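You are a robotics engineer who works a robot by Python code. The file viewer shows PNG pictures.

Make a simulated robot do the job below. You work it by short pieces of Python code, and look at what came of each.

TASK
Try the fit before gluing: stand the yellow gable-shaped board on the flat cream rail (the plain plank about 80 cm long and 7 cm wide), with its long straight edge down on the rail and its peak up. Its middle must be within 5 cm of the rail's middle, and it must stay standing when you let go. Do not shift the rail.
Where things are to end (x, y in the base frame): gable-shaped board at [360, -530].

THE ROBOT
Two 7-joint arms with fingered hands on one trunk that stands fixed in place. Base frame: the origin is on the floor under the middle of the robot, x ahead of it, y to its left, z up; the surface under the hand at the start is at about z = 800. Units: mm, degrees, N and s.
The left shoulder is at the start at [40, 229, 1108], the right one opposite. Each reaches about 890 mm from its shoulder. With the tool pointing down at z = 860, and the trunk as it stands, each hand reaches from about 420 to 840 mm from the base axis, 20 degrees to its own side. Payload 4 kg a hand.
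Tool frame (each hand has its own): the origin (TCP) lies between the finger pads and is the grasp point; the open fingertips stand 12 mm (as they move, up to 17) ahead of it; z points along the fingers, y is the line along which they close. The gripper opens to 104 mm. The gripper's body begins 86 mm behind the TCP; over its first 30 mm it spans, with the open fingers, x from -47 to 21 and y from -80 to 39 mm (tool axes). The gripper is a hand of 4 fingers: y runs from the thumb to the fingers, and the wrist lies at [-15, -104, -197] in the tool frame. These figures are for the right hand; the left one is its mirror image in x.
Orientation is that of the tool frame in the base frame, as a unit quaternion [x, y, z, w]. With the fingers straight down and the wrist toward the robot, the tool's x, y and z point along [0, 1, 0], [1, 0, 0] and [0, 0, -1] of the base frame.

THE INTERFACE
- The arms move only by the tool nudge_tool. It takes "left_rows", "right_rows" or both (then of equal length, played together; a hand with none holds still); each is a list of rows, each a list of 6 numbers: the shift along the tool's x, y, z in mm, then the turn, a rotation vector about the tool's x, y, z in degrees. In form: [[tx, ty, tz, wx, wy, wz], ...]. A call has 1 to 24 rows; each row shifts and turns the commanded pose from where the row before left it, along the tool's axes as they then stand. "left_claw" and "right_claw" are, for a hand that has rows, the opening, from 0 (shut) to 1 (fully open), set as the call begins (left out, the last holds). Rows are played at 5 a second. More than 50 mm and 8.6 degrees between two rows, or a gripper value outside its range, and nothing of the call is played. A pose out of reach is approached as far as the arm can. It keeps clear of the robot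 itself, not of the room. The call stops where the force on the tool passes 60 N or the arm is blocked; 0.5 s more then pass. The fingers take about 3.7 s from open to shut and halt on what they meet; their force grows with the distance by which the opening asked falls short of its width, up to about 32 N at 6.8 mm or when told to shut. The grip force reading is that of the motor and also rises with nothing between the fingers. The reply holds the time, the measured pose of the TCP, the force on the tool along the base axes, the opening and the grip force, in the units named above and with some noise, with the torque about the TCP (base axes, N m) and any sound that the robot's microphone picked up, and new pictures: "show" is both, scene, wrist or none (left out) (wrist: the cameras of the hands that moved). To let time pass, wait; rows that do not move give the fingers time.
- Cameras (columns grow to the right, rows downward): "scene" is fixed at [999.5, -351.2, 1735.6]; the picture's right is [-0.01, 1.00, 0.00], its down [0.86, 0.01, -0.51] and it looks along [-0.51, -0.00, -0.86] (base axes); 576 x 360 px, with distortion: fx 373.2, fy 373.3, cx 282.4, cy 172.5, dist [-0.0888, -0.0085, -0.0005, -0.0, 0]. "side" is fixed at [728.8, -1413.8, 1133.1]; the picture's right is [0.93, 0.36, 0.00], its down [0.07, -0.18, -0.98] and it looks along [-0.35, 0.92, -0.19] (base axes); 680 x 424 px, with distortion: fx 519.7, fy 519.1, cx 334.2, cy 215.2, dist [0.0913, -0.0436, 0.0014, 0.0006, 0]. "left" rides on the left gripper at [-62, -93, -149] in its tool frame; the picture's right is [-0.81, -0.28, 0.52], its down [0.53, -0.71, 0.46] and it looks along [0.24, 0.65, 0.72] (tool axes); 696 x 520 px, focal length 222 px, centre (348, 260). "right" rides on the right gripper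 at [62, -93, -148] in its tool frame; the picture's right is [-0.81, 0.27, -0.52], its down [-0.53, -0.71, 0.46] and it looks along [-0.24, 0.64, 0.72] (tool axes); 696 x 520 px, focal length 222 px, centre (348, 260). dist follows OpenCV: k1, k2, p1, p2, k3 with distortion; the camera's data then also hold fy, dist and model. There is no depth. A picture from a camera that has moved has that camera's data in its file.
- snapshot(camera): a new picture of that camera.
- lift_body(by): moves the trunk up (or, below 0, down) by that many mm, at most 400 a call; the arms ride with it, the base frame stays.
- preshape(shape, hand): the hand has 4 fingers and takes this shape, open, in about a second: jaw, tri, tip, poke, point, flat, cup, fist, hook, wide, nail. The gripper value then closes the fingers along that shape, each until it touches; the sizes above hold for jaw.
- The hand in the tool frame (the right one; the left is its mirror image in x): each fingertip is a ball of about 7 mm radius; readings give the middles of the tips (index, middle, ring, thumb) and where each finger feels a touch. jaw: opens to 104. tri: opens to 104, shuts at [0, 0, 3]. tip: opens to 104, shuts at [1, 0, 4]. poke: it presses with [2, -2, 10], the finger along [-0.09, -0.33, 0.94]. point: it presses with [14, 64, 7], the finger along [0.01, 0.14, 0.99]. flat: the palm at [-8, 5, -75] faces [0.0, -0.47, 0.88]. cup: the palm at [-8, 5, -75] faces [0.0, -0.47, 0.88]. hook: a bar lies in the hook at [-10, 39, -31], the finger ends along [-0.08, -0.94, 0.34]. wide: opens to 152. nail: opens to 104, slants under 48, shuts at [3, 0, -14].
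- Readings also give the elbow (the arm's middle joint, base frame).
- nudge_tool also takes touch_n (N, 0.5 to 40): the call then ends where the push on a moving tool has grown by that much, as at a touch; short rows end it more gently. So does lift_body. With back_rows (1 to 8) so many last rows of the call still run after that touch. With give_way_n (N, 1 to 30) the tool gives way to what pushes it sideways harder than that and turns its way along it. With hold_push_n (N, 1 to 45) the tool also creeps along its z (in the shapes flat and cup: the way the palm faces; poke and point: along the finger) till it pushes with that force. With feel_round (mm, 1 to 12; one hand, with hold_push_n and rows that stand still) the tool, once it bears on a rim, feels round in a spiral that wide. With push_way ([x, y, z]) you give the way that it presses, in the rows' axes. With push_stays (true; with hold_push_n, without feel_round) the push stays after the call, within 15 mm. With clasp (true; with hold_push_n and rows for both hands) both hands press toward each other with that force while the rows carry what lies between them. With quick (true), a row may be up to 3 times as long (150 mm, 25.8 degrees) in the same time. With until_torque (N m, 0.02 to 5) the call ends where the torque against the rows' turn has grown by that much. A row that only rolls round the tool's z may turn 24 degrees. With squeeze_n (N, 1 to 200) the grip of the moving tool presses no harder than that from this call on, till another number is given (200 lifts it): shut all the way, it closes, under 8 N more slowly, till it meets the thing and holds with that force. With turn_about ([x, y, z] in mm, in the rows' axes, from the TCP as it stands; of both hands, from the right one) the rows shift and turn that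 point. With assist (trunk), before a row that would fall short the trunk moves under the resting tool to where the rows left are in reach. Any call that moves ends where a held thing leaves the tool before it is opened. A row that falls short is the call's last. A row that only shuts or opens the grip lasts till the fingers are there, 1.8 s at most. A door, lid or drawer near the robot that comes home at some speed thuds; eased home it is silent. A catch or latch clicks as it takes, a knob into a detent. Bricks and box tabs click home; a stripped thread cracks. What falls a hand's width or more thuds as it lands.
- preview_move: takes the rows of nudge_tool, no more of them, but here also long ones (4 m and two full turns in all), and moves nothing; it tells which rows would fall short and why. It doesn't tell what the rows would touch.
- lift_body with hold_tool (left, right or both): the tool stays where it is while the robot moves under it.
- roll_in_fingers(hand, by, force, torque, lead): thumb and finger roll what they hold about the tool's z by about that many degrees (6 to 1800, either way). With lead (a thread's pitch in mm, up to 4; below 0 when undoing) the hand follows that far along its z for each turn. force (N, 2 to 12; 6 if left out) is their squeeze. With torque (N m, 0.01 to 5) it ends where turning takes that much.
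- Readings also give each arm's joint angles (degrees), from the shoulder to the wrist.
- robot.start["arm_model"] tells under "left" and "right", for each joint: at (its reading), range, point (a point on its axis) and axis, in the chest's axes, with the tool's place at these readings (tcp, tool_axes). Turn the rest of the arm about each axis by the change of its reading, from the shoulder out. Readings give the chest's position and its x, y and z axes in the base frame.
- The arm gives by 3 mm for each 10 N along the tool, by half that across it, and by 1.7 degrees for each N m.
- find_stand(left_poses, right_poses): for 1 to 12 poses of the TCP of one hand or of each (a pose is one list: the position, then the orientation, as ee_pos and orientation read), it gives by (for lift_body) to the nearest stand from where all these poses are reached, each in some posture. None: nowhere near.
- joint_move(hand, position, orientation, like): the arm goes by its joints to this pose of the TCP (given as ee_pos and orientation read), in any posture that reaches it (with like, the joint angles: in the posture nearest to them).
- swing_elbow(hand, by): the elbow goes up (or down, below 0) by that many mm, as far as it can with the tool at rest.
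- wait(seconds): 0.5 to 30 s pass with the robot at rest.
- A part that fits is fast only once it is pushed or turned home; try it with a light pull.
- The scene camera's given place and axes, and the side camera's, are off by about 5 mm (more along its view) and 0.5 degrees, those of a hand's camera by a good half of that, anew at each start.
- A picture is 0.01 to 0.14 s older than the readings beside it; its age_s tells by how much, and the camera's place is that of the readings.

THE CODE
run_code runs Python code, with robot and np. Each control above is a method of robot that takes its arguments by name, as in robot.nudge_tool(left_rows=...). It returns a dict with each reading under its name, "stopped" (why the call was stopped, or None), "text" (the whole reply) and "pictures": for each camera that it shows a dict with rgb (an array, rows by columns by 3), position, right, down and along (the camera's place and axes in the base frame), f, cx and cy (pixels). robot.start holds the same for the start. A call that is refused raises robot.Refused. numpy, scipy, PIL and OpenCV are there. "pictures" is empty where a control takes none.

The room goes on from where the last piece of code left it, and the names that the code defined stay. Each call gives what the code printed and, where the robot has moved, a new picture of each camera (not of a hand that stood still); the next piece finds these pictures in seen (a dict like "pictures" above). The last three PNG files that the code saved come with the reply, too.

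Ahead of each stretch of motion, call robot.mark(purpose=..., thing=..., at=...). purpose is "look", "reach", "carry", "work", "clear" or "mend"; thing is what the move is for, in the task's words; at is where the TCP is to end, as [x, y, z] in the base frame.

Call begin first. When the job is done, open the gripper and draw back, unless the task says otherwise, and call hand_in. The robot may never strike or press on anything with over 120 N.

Request:
begin()

```text
The code runs in /workdir/runs/start0.
time: 0.0
left_ee_pos: [564.3, -24.6, 1109.3]
left_orientation: [0.706, 0.708, 0.0, -0.001]
left_force: [-0.3, 0.4, 0.6]
left_torque: [0.02, 0.01, 0.0]
left_gripper_width: 103.4
left_grip_force: 0.0
left_shape: jaw
left_fingertips: [[-6.5, 57.4, 2.4], [10.3, 59.3, 3.5], [28.2, 60.4, -0.4], [-0.1, -58.3, 1.7]]
left_joint angles: [97.5, 10.2, -63.9, 89.4, 58.4, -107.2, 67.4]
left_elbow: [381.3, 263.6, 1163.2]
right_ee_pos: [399.5, -499.6, 1016.0]
right_orientation: [0.708, 0.707, 0.001, -0.002]
right_force: [-0.4, 1.2, 0.1]
right_torque: [0.03, 0.02, -0.04]
right_gripper_width: 103.9
right_grip_force: 0.0
right_shape: jaw
right_fingertips: [[6.2, 57.0, 2.6], [-11.3, 58.7, 4.3], [-28.3, 59.5, 0.1], [0.4, -59.2, 2.5]]
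right_joint angles: [31.9, 124.1, -36.0, 119.0, 109.4, -39.9, 10.4]
right_elbow: [-33.9, -524.3, 1270.6]
trunk travel left (down, up): [-313.0, 194.0]
chest position: [14.7, 0.7, 1108.0]
chest axes: [[0.9999, 0.0002, -0.0134], [-0.0002, 1.0, 0.0], [0.0134, 0.0, 0.9999]]
at 0 s; pictures: scene, right, left, side
```

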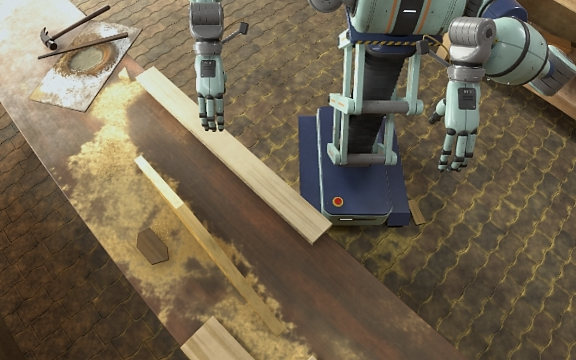

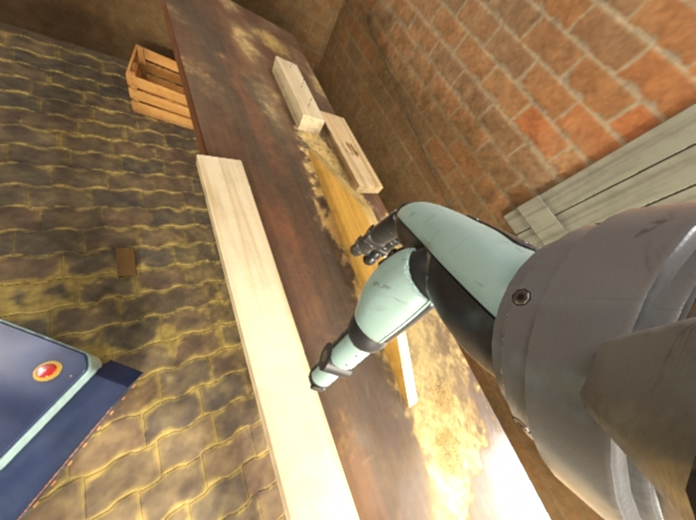

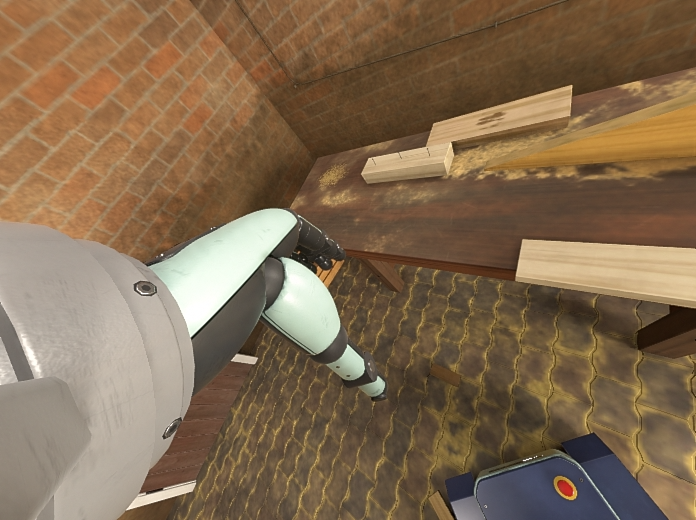

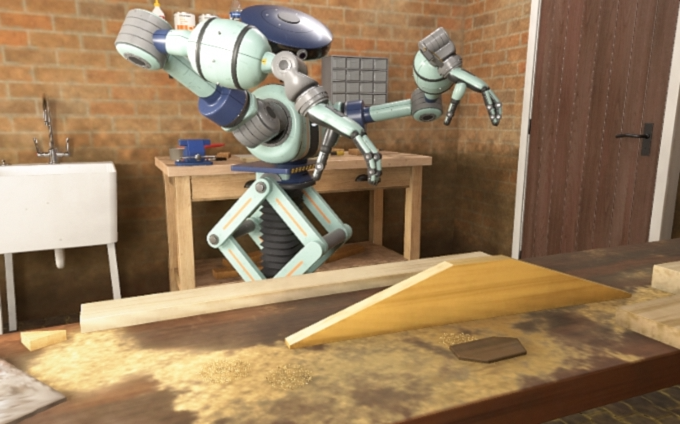

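```python
import cv2, numpy as np
from PIL import Image
P=robot.start['pictures']
for k,v in P.items():
    print(k,{a:(b if a!='rgb' else b.shape) for a,b in v.items()})
print({k:v for k,v in robot.start.items() if k not in('pictures','text')})
def crop(pic,box,s,name):
    im=Image.fromarray(np.asarray(pic['rgb'] if isinstance(pic,dict) else pic).astype(np.uint8)).crop(box)
    im=im.resize((im.width*s,im.height*s),Image.BICUBIC); im.save(name)
crop(P['scene'],(100,40,360,360),4,'a.png')
crop(P['side'],(260,230,660,380),4,'b.png')
crop(P['side'],(0,230,400,380),4,'c.png')
```

```text
scene {'position': array([ 999.5, -351.2, 1735.6]), 'right': array([-0.0083,  1.    ,  0.    ]), 'down': array([ 0.8618,  0.0072, -0.5072]), 'along': array([-0.5071, -0.0042, -0.8619]), 'f': 373.2, 'cx': 282.4, 'cy': 172.5, 'fy': 373.3, 'dist': array([-0.0888, -0.0085, -0.0005, -0.    ,  0.    ]), 'model': 'radial', 'age_s': 0.094, 'rgb': (360, 576, 3)}
right {'position': array([ 306.4, -439.2, 1162.4]), 'right': array([ 0.2734, -0.8131,  0.5139]), 'down': array([-0.7148, -0.5292, -0.4572]), 'along': array([ 0.6438, -0.2424, -0.7258]), 'f': 222.1, 'cx': 348.0, 'cy': 260.0, 'age_s': 0.106, 'rgb': (520, 696, 3)}
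left {'position': array([ 472.7,  -86.6, 1259.4]), 'right': array([-0.2741, -0.8104, -0.5179]), 'down': array([-0.7144,  0.5321, -0.4545]), 'along': array([ 0.6438,  0.2454, -0.7247]), 'f': 222.1, 'cx': 348.0, 'cy': 260.0, 'age_s': 0.127, 'rgb': (520, 696, 3)}
side {'position': array([  728.8, -1413.8,  1133.1]), 'right': array([0.9338, 0.3579, 0.    ]), 'down': array([ 0.0677, -0.1766, -0.982 ]), 'along': array([-0.3514,  0.9169, -0.1891]), 'f': 519.7, 'cx': 334.2, 'cy': 215.2, 'fy': 519.1, 'dist': array([ 0.0913, -0.0436,  0.0014,  0.0006,  0.    ]), 'model': 'radial', 'age_s': 0.107, 'rgb': (424, 680, 3)}
{'stopped': None, 'time': 0.0, 'left_ee_pos': [564.3, -24.6, 1109.3], 'left_orientation': [0.706, 0.708, 0.0, -0.001], 'left_force': [-0.3, 0.4, 0.6], 'left_torque': [0.02, 0.01, 0.0], 'left_gripper_width': 103.4, 'left_grip_force': 0.0, 'left_shape': 'jaw', 'left_fingertips': [[-6.5, 57.4, 2.4], [10.3, 59.3, 3.5], [28.2, 60.4, -0.4], [-0.1, -58.3, 1.7]], 'left_joint angles': [97.5, 10.2, -63.9, 89.4, 58.4, -107.2, 67.4], 'left_elbow': [381.3, 263.6, 1163.2], 'right_ee_pos': [399.5, -499.6, 1016.0], 'right_orientation': [0.708, 0.707, 0.001, -0.002], 'right_force': [-0.4, 1.2, 0.1], 'right_torque': [0.03, 0.02, -0.04], 'right_gripper_width': 103.9, 'right_grip_force': 0.0, 'right_shape': 'jaw', 'right_fingertips': [[6.2, 57.0, 2.6], [-11.3, 58.7, 4.3], [-28.3, 59.5, 0.1], [0.4, -59.2, 2.5]], 'right_joint angles': [31.9, 124.1, -36.0, 119.0, 109.4, -39.9, 10.4], 'right_elbow': [-33.9, -524.3, 1270.6], 'trunk travel left (down, up)': [-313.0, 194.0], 'chest position': [14.7, 0.7, 1108.0], 'chest axes': [[0.9999, 0.0002, -0.0134], [-0.0002, 1.0, 0.0], [0.0134, 0.0, 0.9999]], 'arm_model': {'left': {'at': [97.47, 10.17, -63.93, 89.41, 58.41, -107.17, 67.37], 'range': [[-66.0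, 170.0], [-23.0, 147.0], [-147.0, 147.0], [2.0, 144.0], [-164.0, 164.0], [-115.0, 115.0], [-172.0, 172.0]], 'point': [[25.1, 158.0, 0.7], [25.1, 228.9, 0.7], [125.8, 247.2, 15.3], [363.6, 262.9, 63.2], [403.7, 179.5, 113.7], [426.0, -9.8, 212.2], [460.3, -9.7, 169.2]], 'axis': [[0.0, -1.0, 0.0], [-0.1433, 0.0, 0.9897], [-0.9741, -0.1766, -0.1411], [0.2055, -0.4326, -0.8778], [-0.104, 0.8823, -0.4591], [-0.7212, -0.3848, -0.576], [-0.6236, -0.0012, 0.7817]], 'slides': [False, False, False, False, False, False, False], 'tcp': [535.9, -24.5, 17.9], 'tool_axes': [[-0.0008, 1.0, 0.001], [0.9996, 0.0008, 0.0276], [0.0276, 0.001, -0.9996]]}, 'right': {'at': [31.92, 124.15, -36.04, 119.02, 109.4, -39.94, 10.39], 'range': [[-66.0, 170.0], [-23.0, 147.0], [-147.0, 147.0], [2.0, 144.0], [-164.0, 164.0], [-115.0, 115.0], [-172.0, 172.0]], 'point': [[25.1, -157.9, 0.7], [25.1, -228.9, 0.7], [-6.2, -314.4, 49.5], [-50.6, -524.0, 164.3], [53.4, -539.5, 156.5], [261.9, -515.4, 112.4], [296.2, -515.4, 69.4]], 'axis': [[0.0, -1.0, 0.0], [-0.8416, 0.0, -0.5401], [-0.3032, -0.8276, 0.4725], [0.1336, 0.454, 0.8809], [0.9721, 0.1127, -0.2055], [0.1373, -0.9845, 0.1094], [0.6234, 0.0, -0.7819]], 'slides': [False, False, False, False, False, False, False], 'tcp': [371.8, -500.2, -81.9], 'tool_axes': [[0.0038, 1.0, 0.003], [0.9996, -0.0039, 0.0273], [0.0273, 0.0029, -0.9996]]}}}
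at 0 s; pictures: a.png, b.png, c.png
```

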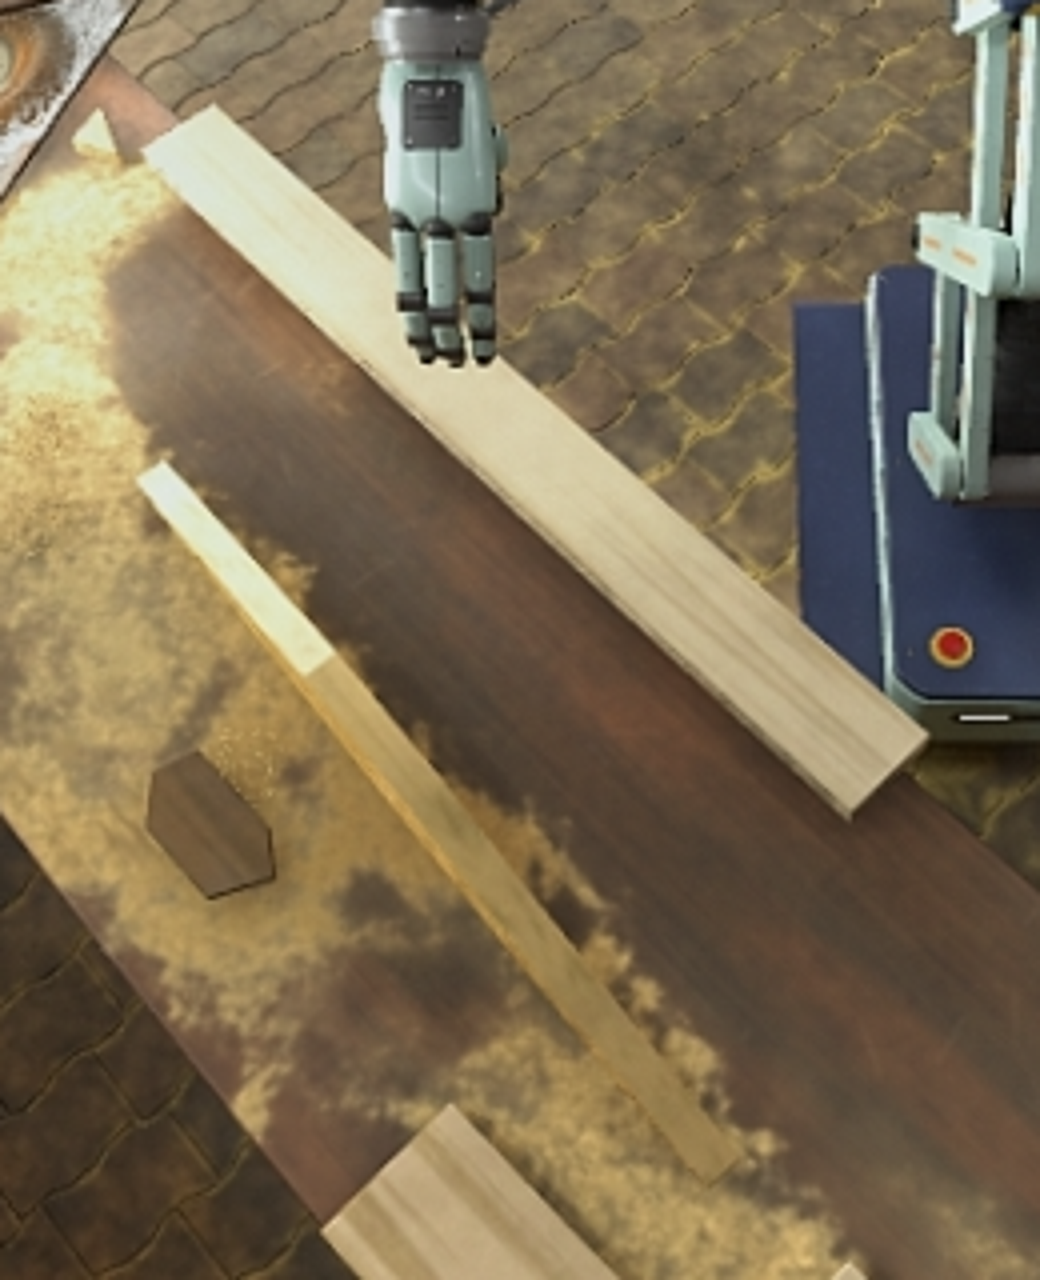

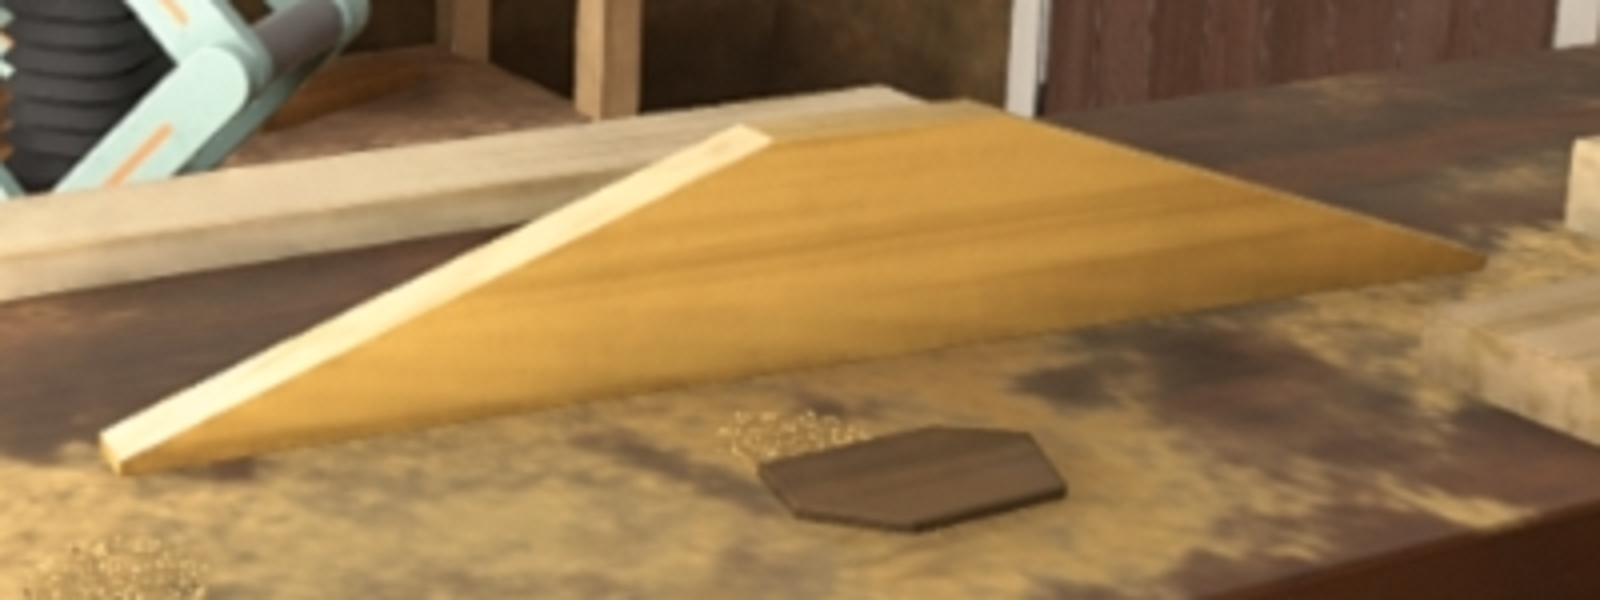

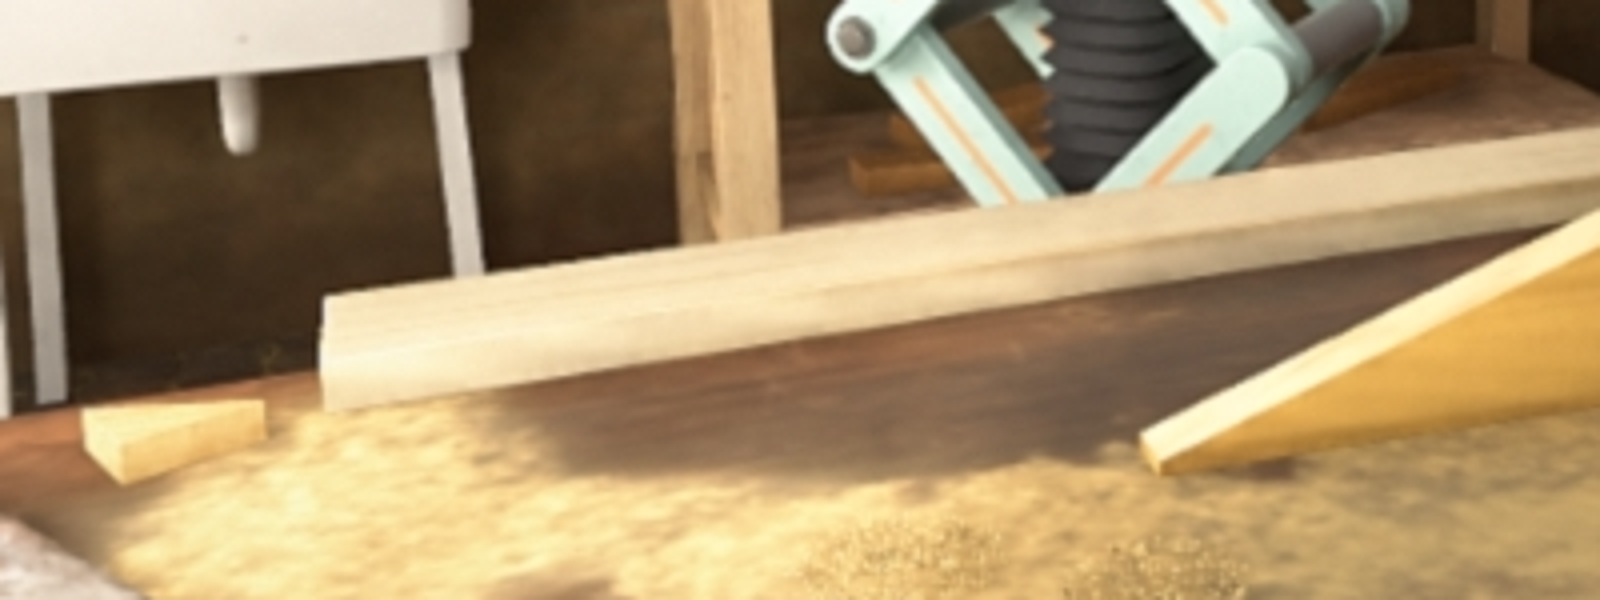

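```python
def K(c): return np.array([[c['f'],0,c['cx']],[0,c.get('fy',c['f']),c['cy']],[0,0,1.]])
def Rm(c): return np.array([c['right'],c['down'],c['along']],float)
def ray(c,uv):
    d=np.array(c.get('dist',np.zeros(5)),float)
    p=cv2.undistortPoints(np.array([[uv]],float),K(c),d)[0,0]
    v=Rm(c).T@np.array([p[0],p[1],1]); return np.array(c['position'],float),v/np.linalg.norm(v)
def proj(c,X):
    X=np.atleast_2d(np.array(X,float)); Y=(X-np.array(c['position']))@Rm(c).T
    d=np.array(c.get('dist',np.zeros(5)),float)
    return cv2.projectPoints(Y,np.zeros(3),np.zeros(3),K(c),d)[0][:,0]
def onz(c,uv,z):
    o,v=ray(c,uv); return o+v*(z-o[2])/v[2]
def tri(obs):
    A=np.zeros((3,3));b=np.zeros(3);rs=[]
    for c,uv in obs:
        o,v=ray(c,uv);M=np.eye(3)-np.outer(v,v);A+=M;b+=M@o;rs.append((o,M))
    X=np.linalg.solve(A,b); return X,[round(float(np.linalg.norm(M@(X-o))),1) for o,M in rs]
np.set_printoptions(precision=1,suppress=True)
sc=lambda x,y:(100+x/4-.5,40+y/4-.5)
sb=lambda x,y:(260+x/4-.5,230+y/4-.5)
sc2=lambda x,y:(x/4-.5,230+y/4-.5)
S,D=P['scene'],P['side']
for n,a,b in [('near tip far side',sc(164,461),sb(100,436)),('near tip cam side',sc(137,482),sb(120,461)),
 ('top near robot side',sc(334,653),sb(742,124)),('top near cam side',sc(303,677),sb(774,140)),
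 ('far tip cam side',sc(712,1184),sb(1484,256)),
 ('rail r robot',sc(213,104),sc2(326,297)),('rail r cam',sc(143,151),sc2(323,343)),
 ('rail l robot',sc(929,738),sb(880,85))]:
    print(n,*tri([(S,a),(D,b)]))
print(onz(S,sc(850,810),830))
crop(P['right'],(170,100,450,440),4,'a.png')
crop(P['left'],(436,60,696,320),4,'b.png')
```

```text
near tip far side [ 405.1 -777.8  816.7] [3.4, 3.4]
near tip cam side [ 422.4 -795.   816.7] [2.3, 2.3]
top near robot side [ 603.6 -600.5  906.1] [2.8, 2.8]
top near cam side [ 619.1 -617.8  905.5] [2.1, 2.1]
far tip cam side [ 897.  -363.8  812.7] [2.4, 2.4]
rail r robot [  53.3 -802.4  835.2] [5.2, 5.2]
rail r cam [ 107.5 -852.   839.1] [1.8, 1.8]
rail l robot [ 623.7 -225.7  831.1] [1.4, 1.4]
[ 671.3 -278.5  830. ]
at 0 s; pictures: a.png, b.png
```

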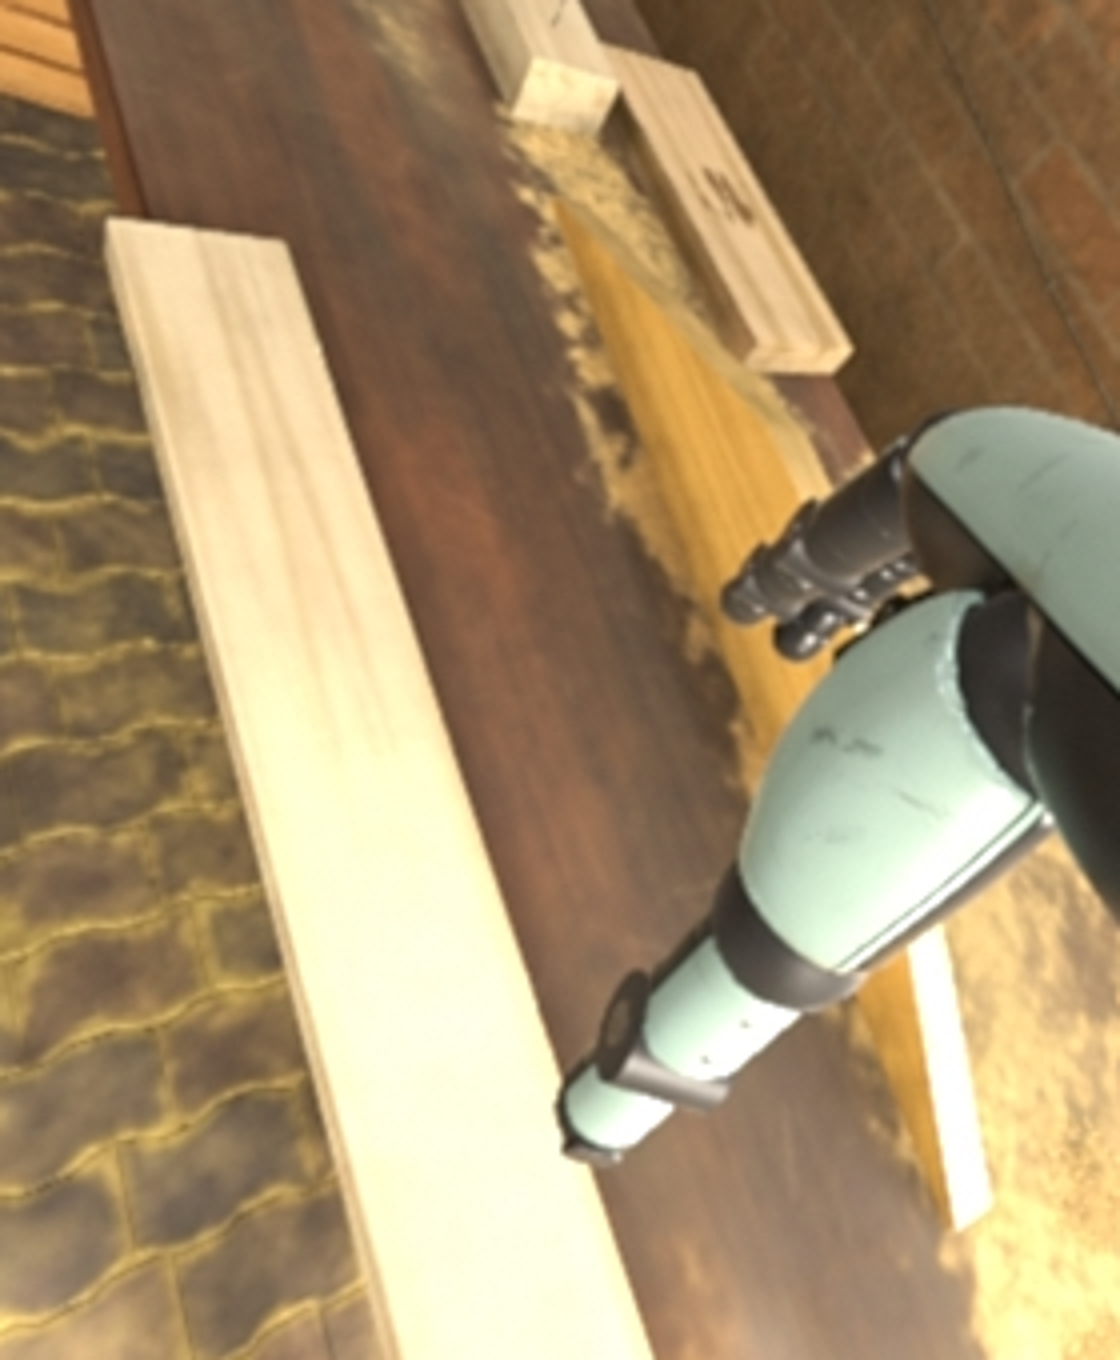

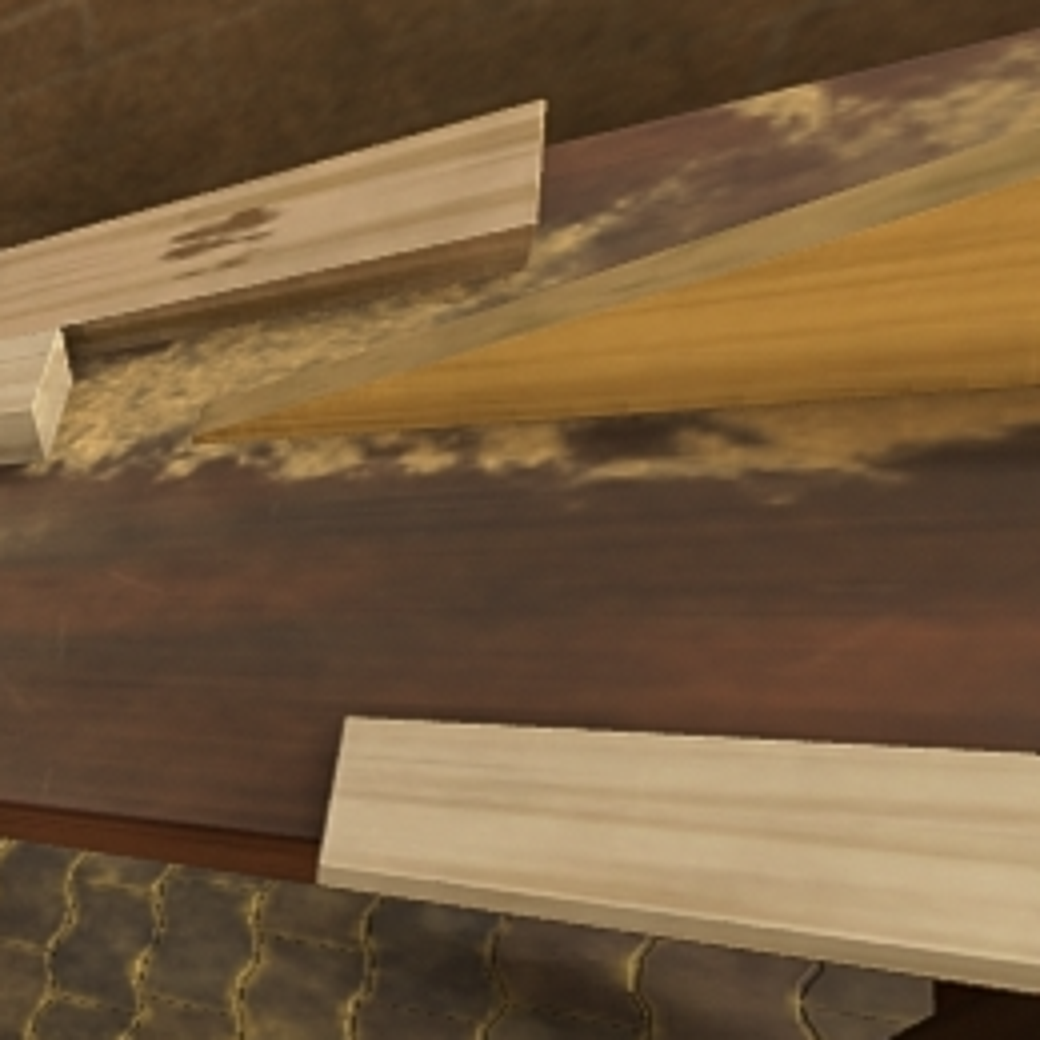

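```python
from scipy.optimize import least_squares
from scipy.spatial.transform import Rotation as Rot
sr=lambda x,y:(170+x/4-.5,100+y/4-.5)
sl=lambda x,y:(436+x/4-.5,60+y/4-.5)
# u along (+ toward left/far), n across (+ away from the robot)
def ax(yaw): a=np.radians(yaw); return np.array([np.cos(a),np.sin(a),0]),np.array([np.sin(a),-np.cos(a),0])
def gpt(m,kind,su,sn):
    zt,gx,gy,gyaw,L,Lt,H,h,T=m[:9];u,n=ax(gyaw)
    l,z={'bot':(L,0),'tip':(L,h),'top':(Lt,H)}[kind]
    return np.array([gx,gy,zt+z])+su*l/2*u+sn*T/2*n
def rpt(m,kind,su,sn):
    zt=m[0];x,y,yaw,L,W,T=m[9:15];u,n=ax(yaw)
    return np.array([x,y,zt+(T if kind=='top' else 0)])+su*L/2*u+sn*W/2*n
obs=[('scene',gpt,'tip',-1,-1,sc(164,461)),('scene',gpt,'tip',-1,1,sc(137,482)),('scene',gpt,'top',-1,-1,sc(334,653)),('scene',gpt,'top',-1,1,sc(303,677)),
('scene',gpt,'tip',1,1,sc(712,1184)),('scene',gpt,'tip',1,-1,sc(741,1157)),
('scene',rpt,'top',-1,-1,sc(213,104)),('scene',rpt,'top',-1,1,sc(143,151)),('scene',rpt,'top',1,-1,sc(929,738)),('scene',rpt,'top',1,1,sc(853,812)),
('side',gpt,'tip',-1,-1,sb(100,436)),('side',gpt,'tip',-1,1,sb(120,461)),('side',gpt,'bot',-1,1,sb(121,476)),('side',gpt,'top',-1,-1,sb(742,124)),('side',gpt,'top',-1,1,sb(774,140)),
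('side',gpt,'top',1,-1,sb(966,99)),('side',gpt,'top',1,1,sb(1003,113)),('side',gpt,'tip',1,1,sb(1484,256)),('side',gpt,'bot',1,1,sb(1484,267)),
('side',rpt,'top',-1,-1,sc2(326,297)),('side',rpt,'top',-1,1,sc2(323,349)),('side',rpt,'bot',-1,1,sc2(326,410)),('side',rpt,'top',1,-1,sb(880,85)),
('right',rpt,'top',1,-1,sr(106,219)),('right',rpt,'top',1,1,sr(287,241)),('right',gpt,'tip',1,-1,sr(558,199)),('right',gpt,'tip',-1,-1,sr(957,1230)),('right',gpt,'tip',-1,1,sr(993,1208)),
('left',rpt,'top',1,1,sl(346,716)),('left',rpt,'top',1,-1,sl(320,862)),('left',rpt,'bot',1,-1,sl(318,883)),('left',gpt,'bot',1,-1,sl(192,442))]
cams=['scene','side','right','left']
def adj(c,d):
    R=Rot.from_rotvec(np.radians(d[3:])).as_matrix();c2=dict(c)
    c2['position']=np.array(c['position'])+d[:3]
    for k in('right','down','along'):c2[k]=R@np.array(c[k])
    return c2
def res(p):
    m=p[:15];C={k:adj(P[k],p[15+6*i:21+6*i]) for i,k in enumerate(cams)};r=[]
    for k,f,kind,su,sn,uv in obs: r+=list((proj(C[k],f(m,kind,su,sn))[0]-uv)/0.6)
    for i,k in enumerate(cams):
        s=1 if i<2 else .55
        r+=list(p[15+6*i:18+6*i]/(4*s))+list(p[18+6*i:21+6*i]/(.35*s))
    return np.array(r)
p0=np.r_[803,650,-570,42,640,110,100,6,24,362,-538,45,800,72,30,np.zeros(24)]
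o=least_squares(res,p0);m=o.x[:15];print(m);print(np.sqrt(np.diag(np.linalg.inv(o.jac.T@o.jac)))[:15]);print(o.x[15:].reshape(4,6));print(o.fun[:2*len(obs)].reshape(-1,2).T*.6)
CD={k:o.x[15+6*i:21+6*i] for i,k in enumerate(cams)}
```

```text
[ 800.3  651.4 -562.3   42.   645.9  109.2   97.1    5.1   23.7  360.1
 -529.7   45.2  817.6   73.7   22.1]
[2.4 1.8 1.9 0.2 2.2 1.1 0.9 0.8 0.8 2.  2.  0.2 2.7 0.9 0.9]
[[ 0.9  2.6 -2.1  0.4 -0.2 -0.2]
 [ 0.9 -0.6 -3.2 -0.1 -0.2  0.2]
 [-1.6  0.4  1.6 -0.   0.1  0. ]
 [ 1.  -1.1 -0.  -0.  -0.  -0. ]]
[[-0.2 -0.3  0.6  0.5 -0.6 -0.2  0.3 -0.1  0.1  0.   0.4 -0.1 -0.4 -0.3
   0.1  0.1  0.5 -0.1 -0.4  0.2 -0.3  0.1  0.1  0.6 -0.6 -0.4  0.7 -0.5
  -0.  -0.1  0.   0.3]
 [ 0.6 -0.2  0.3  0.1  0.4  0.1  0.2 -0.4 -0.7 -0.3 -0.2  0.2 -0.2 -0.2
  -0.3  0.1  0.2  0.1  0.  -1.3  1.6  0.1 -0.  -0.4  0.2 -0.2  0.5 -0.2
  -0.1  0.  -0.2  0.3]]
at 0 s; pictures: none, as the robot has not moved
```

```python
from scipy.spatial.transform import Slerp
def Rdown(yaw):
    u,n=ax(yaw);return Rot.from_matrix(np.array([u,n,[0,0,-1]]).T)
def pose(r): return np.array(r['right_ee_pos'],float),Rot.from_quat(r['right_orientation'])
def rows_from(p,R,poses):
    out=[]
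    for q,Q in poses:
        out.append([float(v) for v in np.r_[R.inv().apply(q-p),np.degrees((R.inv()*Q).as_rotvec())]]);p,R=q,Q
    return out
def bez(ps,t):
    ps=[np.array(p,float) for p in ps]
    while len(ps)>1: ps=[a*(1-t)+b*t for a,b in zip(ps,ps[1:])]
    return ps[0]
def path(ps,R0,R1,n,ease=lambda t:t):
    s=Slerp([0,1],Rot.concatenate([R0,R1]))
    return [(bez(ps,ease(i/n)),s(min(1,ease(i/n)))) for i in range(1,n+1)]
sm=lambda t:.4*t+.6*t*t*(3-2*t)
def rep(r):
    print({k:v for k,v in r.items() if k.startswith('right') or k in('stopped','time')})
p,R=pose(robot.start)
ug,ng=ax(m[3]);ur,nr=ax(m[11])
G=np.array([m[1],m[2],866.])+3*ug
Rg=Rdown(m[3]);Rr=Rdown(m[11])
pre=G+[0,0,74]
pa=path([p,[560,-540,1016],pre+[0,0,45],pre],R,Rg,12,sm)
rows=rows_from(p,R,pa);print(np.array(rows))
T=np.array([m[9],m[10],866+23.])+3*ur
print(robot.preview_move(right_rows=rows_from(p,R,pa+[(G,Rg),(G+[0,0,70],Rg),(T+[0,0,45],Rr),(T,Rr),(T+[0,0,130],Rr)]))['text'])
```

```text
[[-5.3 21.3  0.1 -0.  -0.   2.2]
 [-6.2 29.9  0.9 -0.  -0.   3.2]
 [-5.2 35.2  2.2 -0.  -0.   4. ]
 [-2.8 37.1  3.9 -0.  -0.   4.6]
 [ 0.3 35.7  5.9 -0.  -0.   5. ]
 [ 3.1 31.5  7.8 -0.  -0.   5.2]
 [ 4.9 25.5  9.4 -0.  -0.   5.2]
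 [ 5.4 18.5 10.4 -0.  -0.   5. ]
 [ 4.7 11.9 10.6 -0.  -0.   4.6]
 [ 3.1  6.4 10.  -0.  -0.   4. ]
 [ 1.5  2.5  8.5 -0.  -0.   3.2]
 [ 0.3  0.5  6.  -0.  -0.   2.2]]
every row is in reach
right fingertips at the last pose, as now bent (base frame): [[405.0, -565.0, 1015.0], [394.0, -578.0, 1014.0], [381.0, -590.0, 1018.0], [318.0, -487.0, 1016.0]]
at 0 s; pictures: scene, side
```

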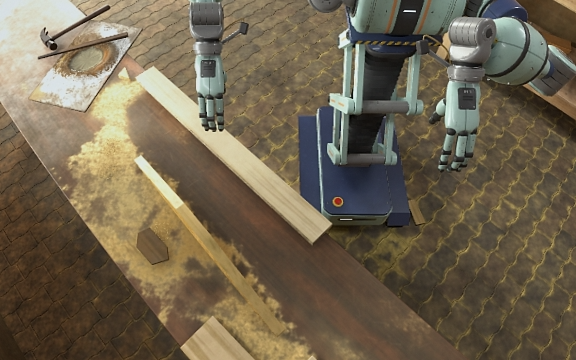

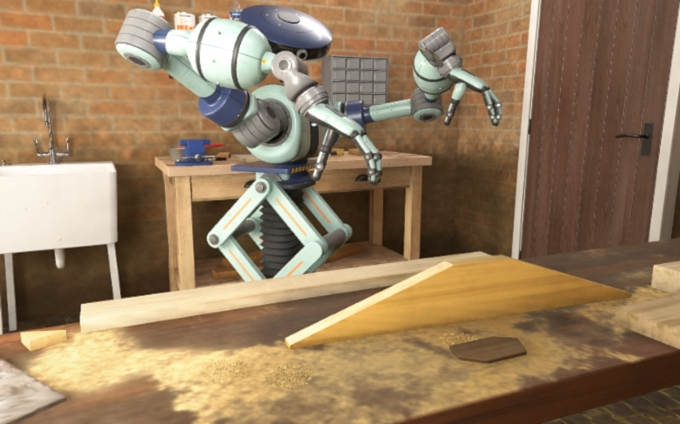

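```python
robot.mark(purpose="reach",thing="yellow gable-shaped board",at=[float(v) for v in G])
r=robot.nudge_tool(right_rows=rows,right_claw=0.62,show="both");rep(r)
def draw(c,segs,box,s,name):
    im=np.array(Image.fromarray(np.asarray(c['rgb']).astype(np.uint8)).crop(box).resize(((box[2]-box[0])*s,(box[3]-box[1])*s),Image.BICUBIC))
    for a,b in segs:
        X=np.linspace(a,b,25);X=X[(X-np.array(c['position']))@np.array(c['along'])>30]
        if len(X)==0: continue
        for q in (proj(c,X)+.5-np.array(box[:2]))*s: cv2.circle(im,(int(q[0]),int(q[1])),1,(0,0,255),-1)
    Image.fromarray(im).save(name)
def gsegs(m,f=lambda x:x):
    o=[('bot',-1),('tip',-1),('top',-1),('top',1),('tip',1),('bot',1)];S=[]
    for i,(k,su) in enumerate(o):
        k2,s2=o[(i+1)%6]
        for sn in(-1,1):S.append((f(gpt(m,k,su,sn)),f(gpt(m,k2,s2,sn))))
        S.append((f(gpt(m,k,su,-1)),f(gpt(m,k,su,1))))
    return S
def rsegs(m): 
    c=[rpt(m,'top',*s) for s in[(-1,-1),(-1,1),(1,1),(1,-1)]];return [(c[i],c[(i+1)%4]) for i in range(4)]
print(r['pictures'].keys())
draw(r['pictures']['right'],gsegs(m)+rsegs(m),(0,0,696,520),2,'a.png')
```

```text
{'stopped': None, 'time': 3.4, 'right_ee_pos': [651.3, -562.8, 939.7], 'right_orientation': [0.934, 0.357, 0.003, 0.0], 'right_force': [-0.1, -0.9, -0.9], 'right_torque': [0.02, 0.0, 0.0], 'right_gripper_width': 65.6, 'right_grip_force': 0.0, 'right_shape': 'jaw', 'right_fingertips': [[5.4, 39.0, 2.8], [-10.8, 39.5, 4.1], [-27.4, 40.3, 0.6], [-0.1, -39.9, 2.9]], 'right_joint angles': [-49.9, 137.6, 15.4, 68.8, 99.4, -43.1, 67.5], 'right_elbow': [256.2, -454.1, 1252.3], "right joints allow a turn about the tool's z of": [40.0, -60.0]}
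dict_keys(['scene', 'right'])
at 3 s; pictures: scene, right, side, a.png
```

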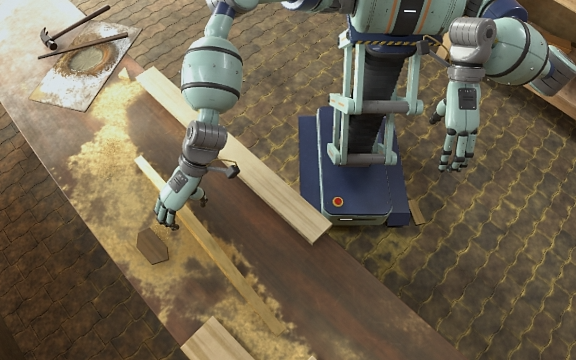

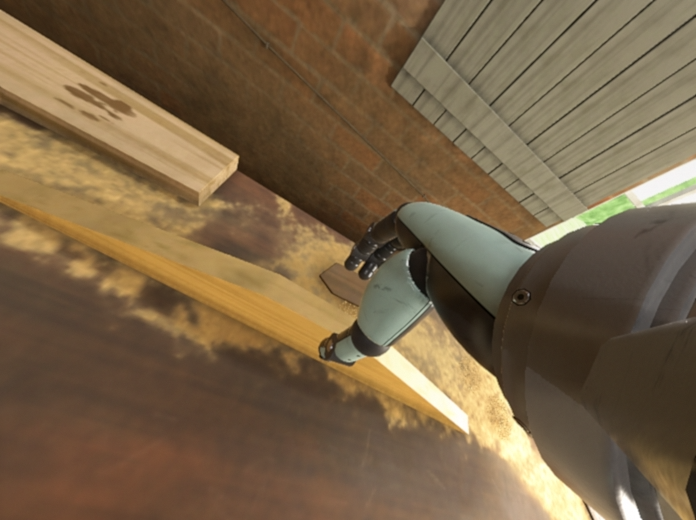

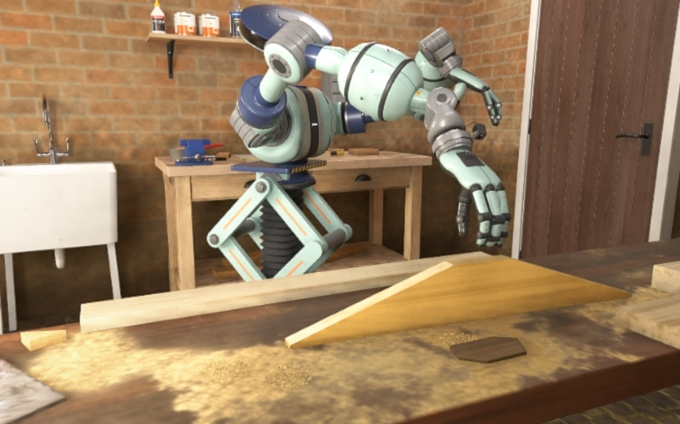

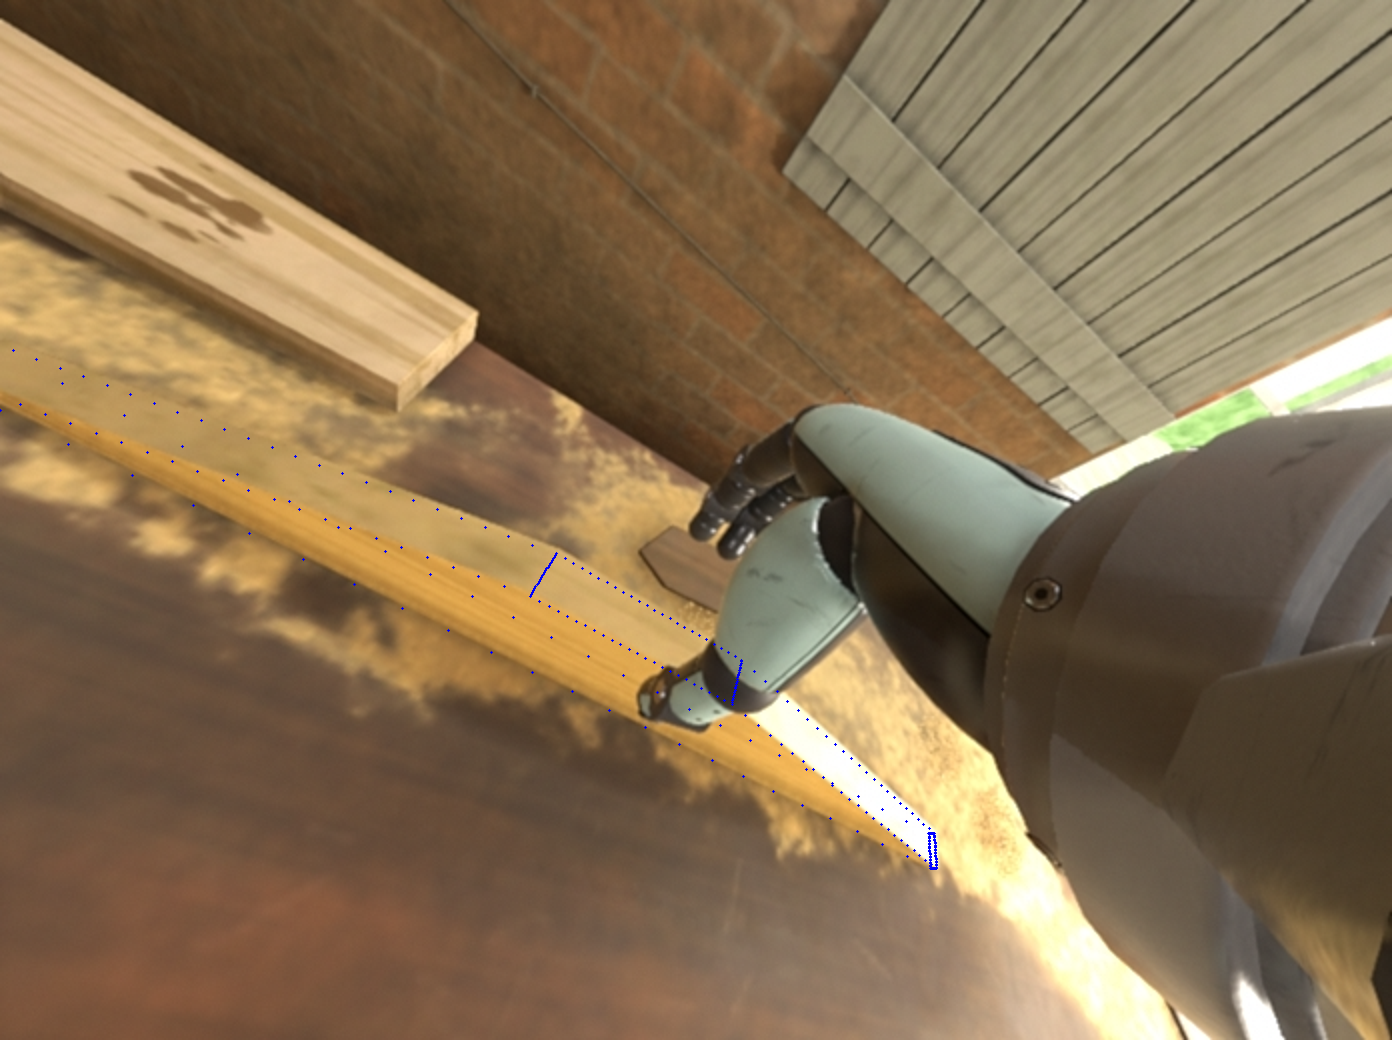

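```python
p,R=pose(r)
pa=path([p,G],R,Rg,5,sm)
pv=robot.preview_move(right_rows=rows_from(p,R,pa+[(G+[0,0,70],Rg),(T+[0,0,45],Rr),(T,Rr),(T+[0,0,130],Rr)]))['text'];print(pv)
if 'every row is in reach' in pv:
    robot.mark(purpose="reach",thing="yellow gable-shaped board",at=[float(v) for v in G])
    r=robot.nudge_tool(right_rows=rows_from(p,R,pa));rep(r)
    if not r['stopped'] and np.linalg.norm(r['right_force'])<4 and np.linalg.norm(pose(r)[0]-G)<5:
        r=robot.nudge_tool(right_rows=[[0]*6],right_claw=0,show="both");print(r['text'])
        draw(r['pictures']['right'],gsegs(m)+rsegs(m),(0,0,696,520),2,'a.png')
```

```text
every row is in reach
right fingertips at the last pose, as now bent (base frame): [[394.0, -550.0, 1016.0], [382.0, -562.0, 1016.0], [372.0, -574.0, 1020.0], [334.0, -498.0, 1017.0]]
{'stopped': None, 'time': 5.4, 'right_ee_pos': [651.6, -560.1, 866.1], 'right_orientation': [0.934, 0.358, -0.002, 0.0], 'right_force': [0.8, -0.6, -0.1], 'right_torque': [0.01, -0.02, -0.01], 'right_gripper_width': 65.6, 'right_grip_force': 0.1, 'right_shape': 'jaw', 'right_fingertips': [[5.4, 39.0, 2.8], [-10.8, 39.5, 4.1], [-27.4, 40.3, 0.6], [-0.1, -39.9, 2.9]], 'right_joint angles': [-58.7, 139.0, 14.9, 67.7, 95.9, -36.9, 74.3], 'right_elbow': [279.3, -448.3, 1221.2], "right joints allow a turn about the tool's z of": [20.0, -30.0]}
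time: 7.9
left_ee_pos: [566.9, -24.3, 1110.8]
left_orientation: [0.706, 0.708, 0.0, -0.001]
left_force: [-0.2, -0.1, 0.6]
left_mean force: [0.2, -0.09, -0.12]
left_torque: [0.03, -0.02, -0.02]
left_gripper_width: 103.4
left_grip_force: 0.1
left_shape: jaw
left_fingertips: [[-6.5, 57.4, 2.4], [10.3, 59.3, 3.5], [28.2, 60.4, -0.4], [-0.1, -58.3, 1.7]]
left_joint angles: [97.4, 10.3, -63.9, 89.6, 58.4, -107.2, 67.4]
left_elbow: [377.3, 263.5, 1166.2]
right_ee_pos: [651.9, -559.8, 865.7]
right_orientation: [0.933, 0.361, -0.003, 0.001]
right_force: [1.5, 0.2, -0.5]
right_mean force: [0.3, -0.34, 0.08]
right_torque: [0.0, -0.04, 0.27]
right_gripper_width: 16.6
right_grip_force: 31.4
right_shape: jaw
right_fingertips: [[3.6, 16.4, 3.8], [-11.0, 16.8, 4.2], [-27.0, 17.4, 1.8], [0.5, -18.0, 3.5]]
right_touch: [[4.6, 12.9, 4.2], [-10.3, 12.4, 4.3], [-27.2, 11.6, 1.2], [0.4, -13.0, 2.8]]
right_joint angles: [-58.7, 138.9, 14.9, 67.7, 95.8, -36.7, 73.9]
right_elbow: [279.8, -449.6, 1220.9]
right joints allow a turn about the tool's z of: [20.0, -30.0]
trunk travel left (down, up): [-313.0, 194.0]
chest position: [15.2, 0.7, 1108.4]
chest axes: [[0.9999, 0.0, -0.0139], [0.0, 1.0, 0.0], [0.0139, 0.0, 0.9999]]
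at 8 s; pictures: scene, right, side, a.png
```

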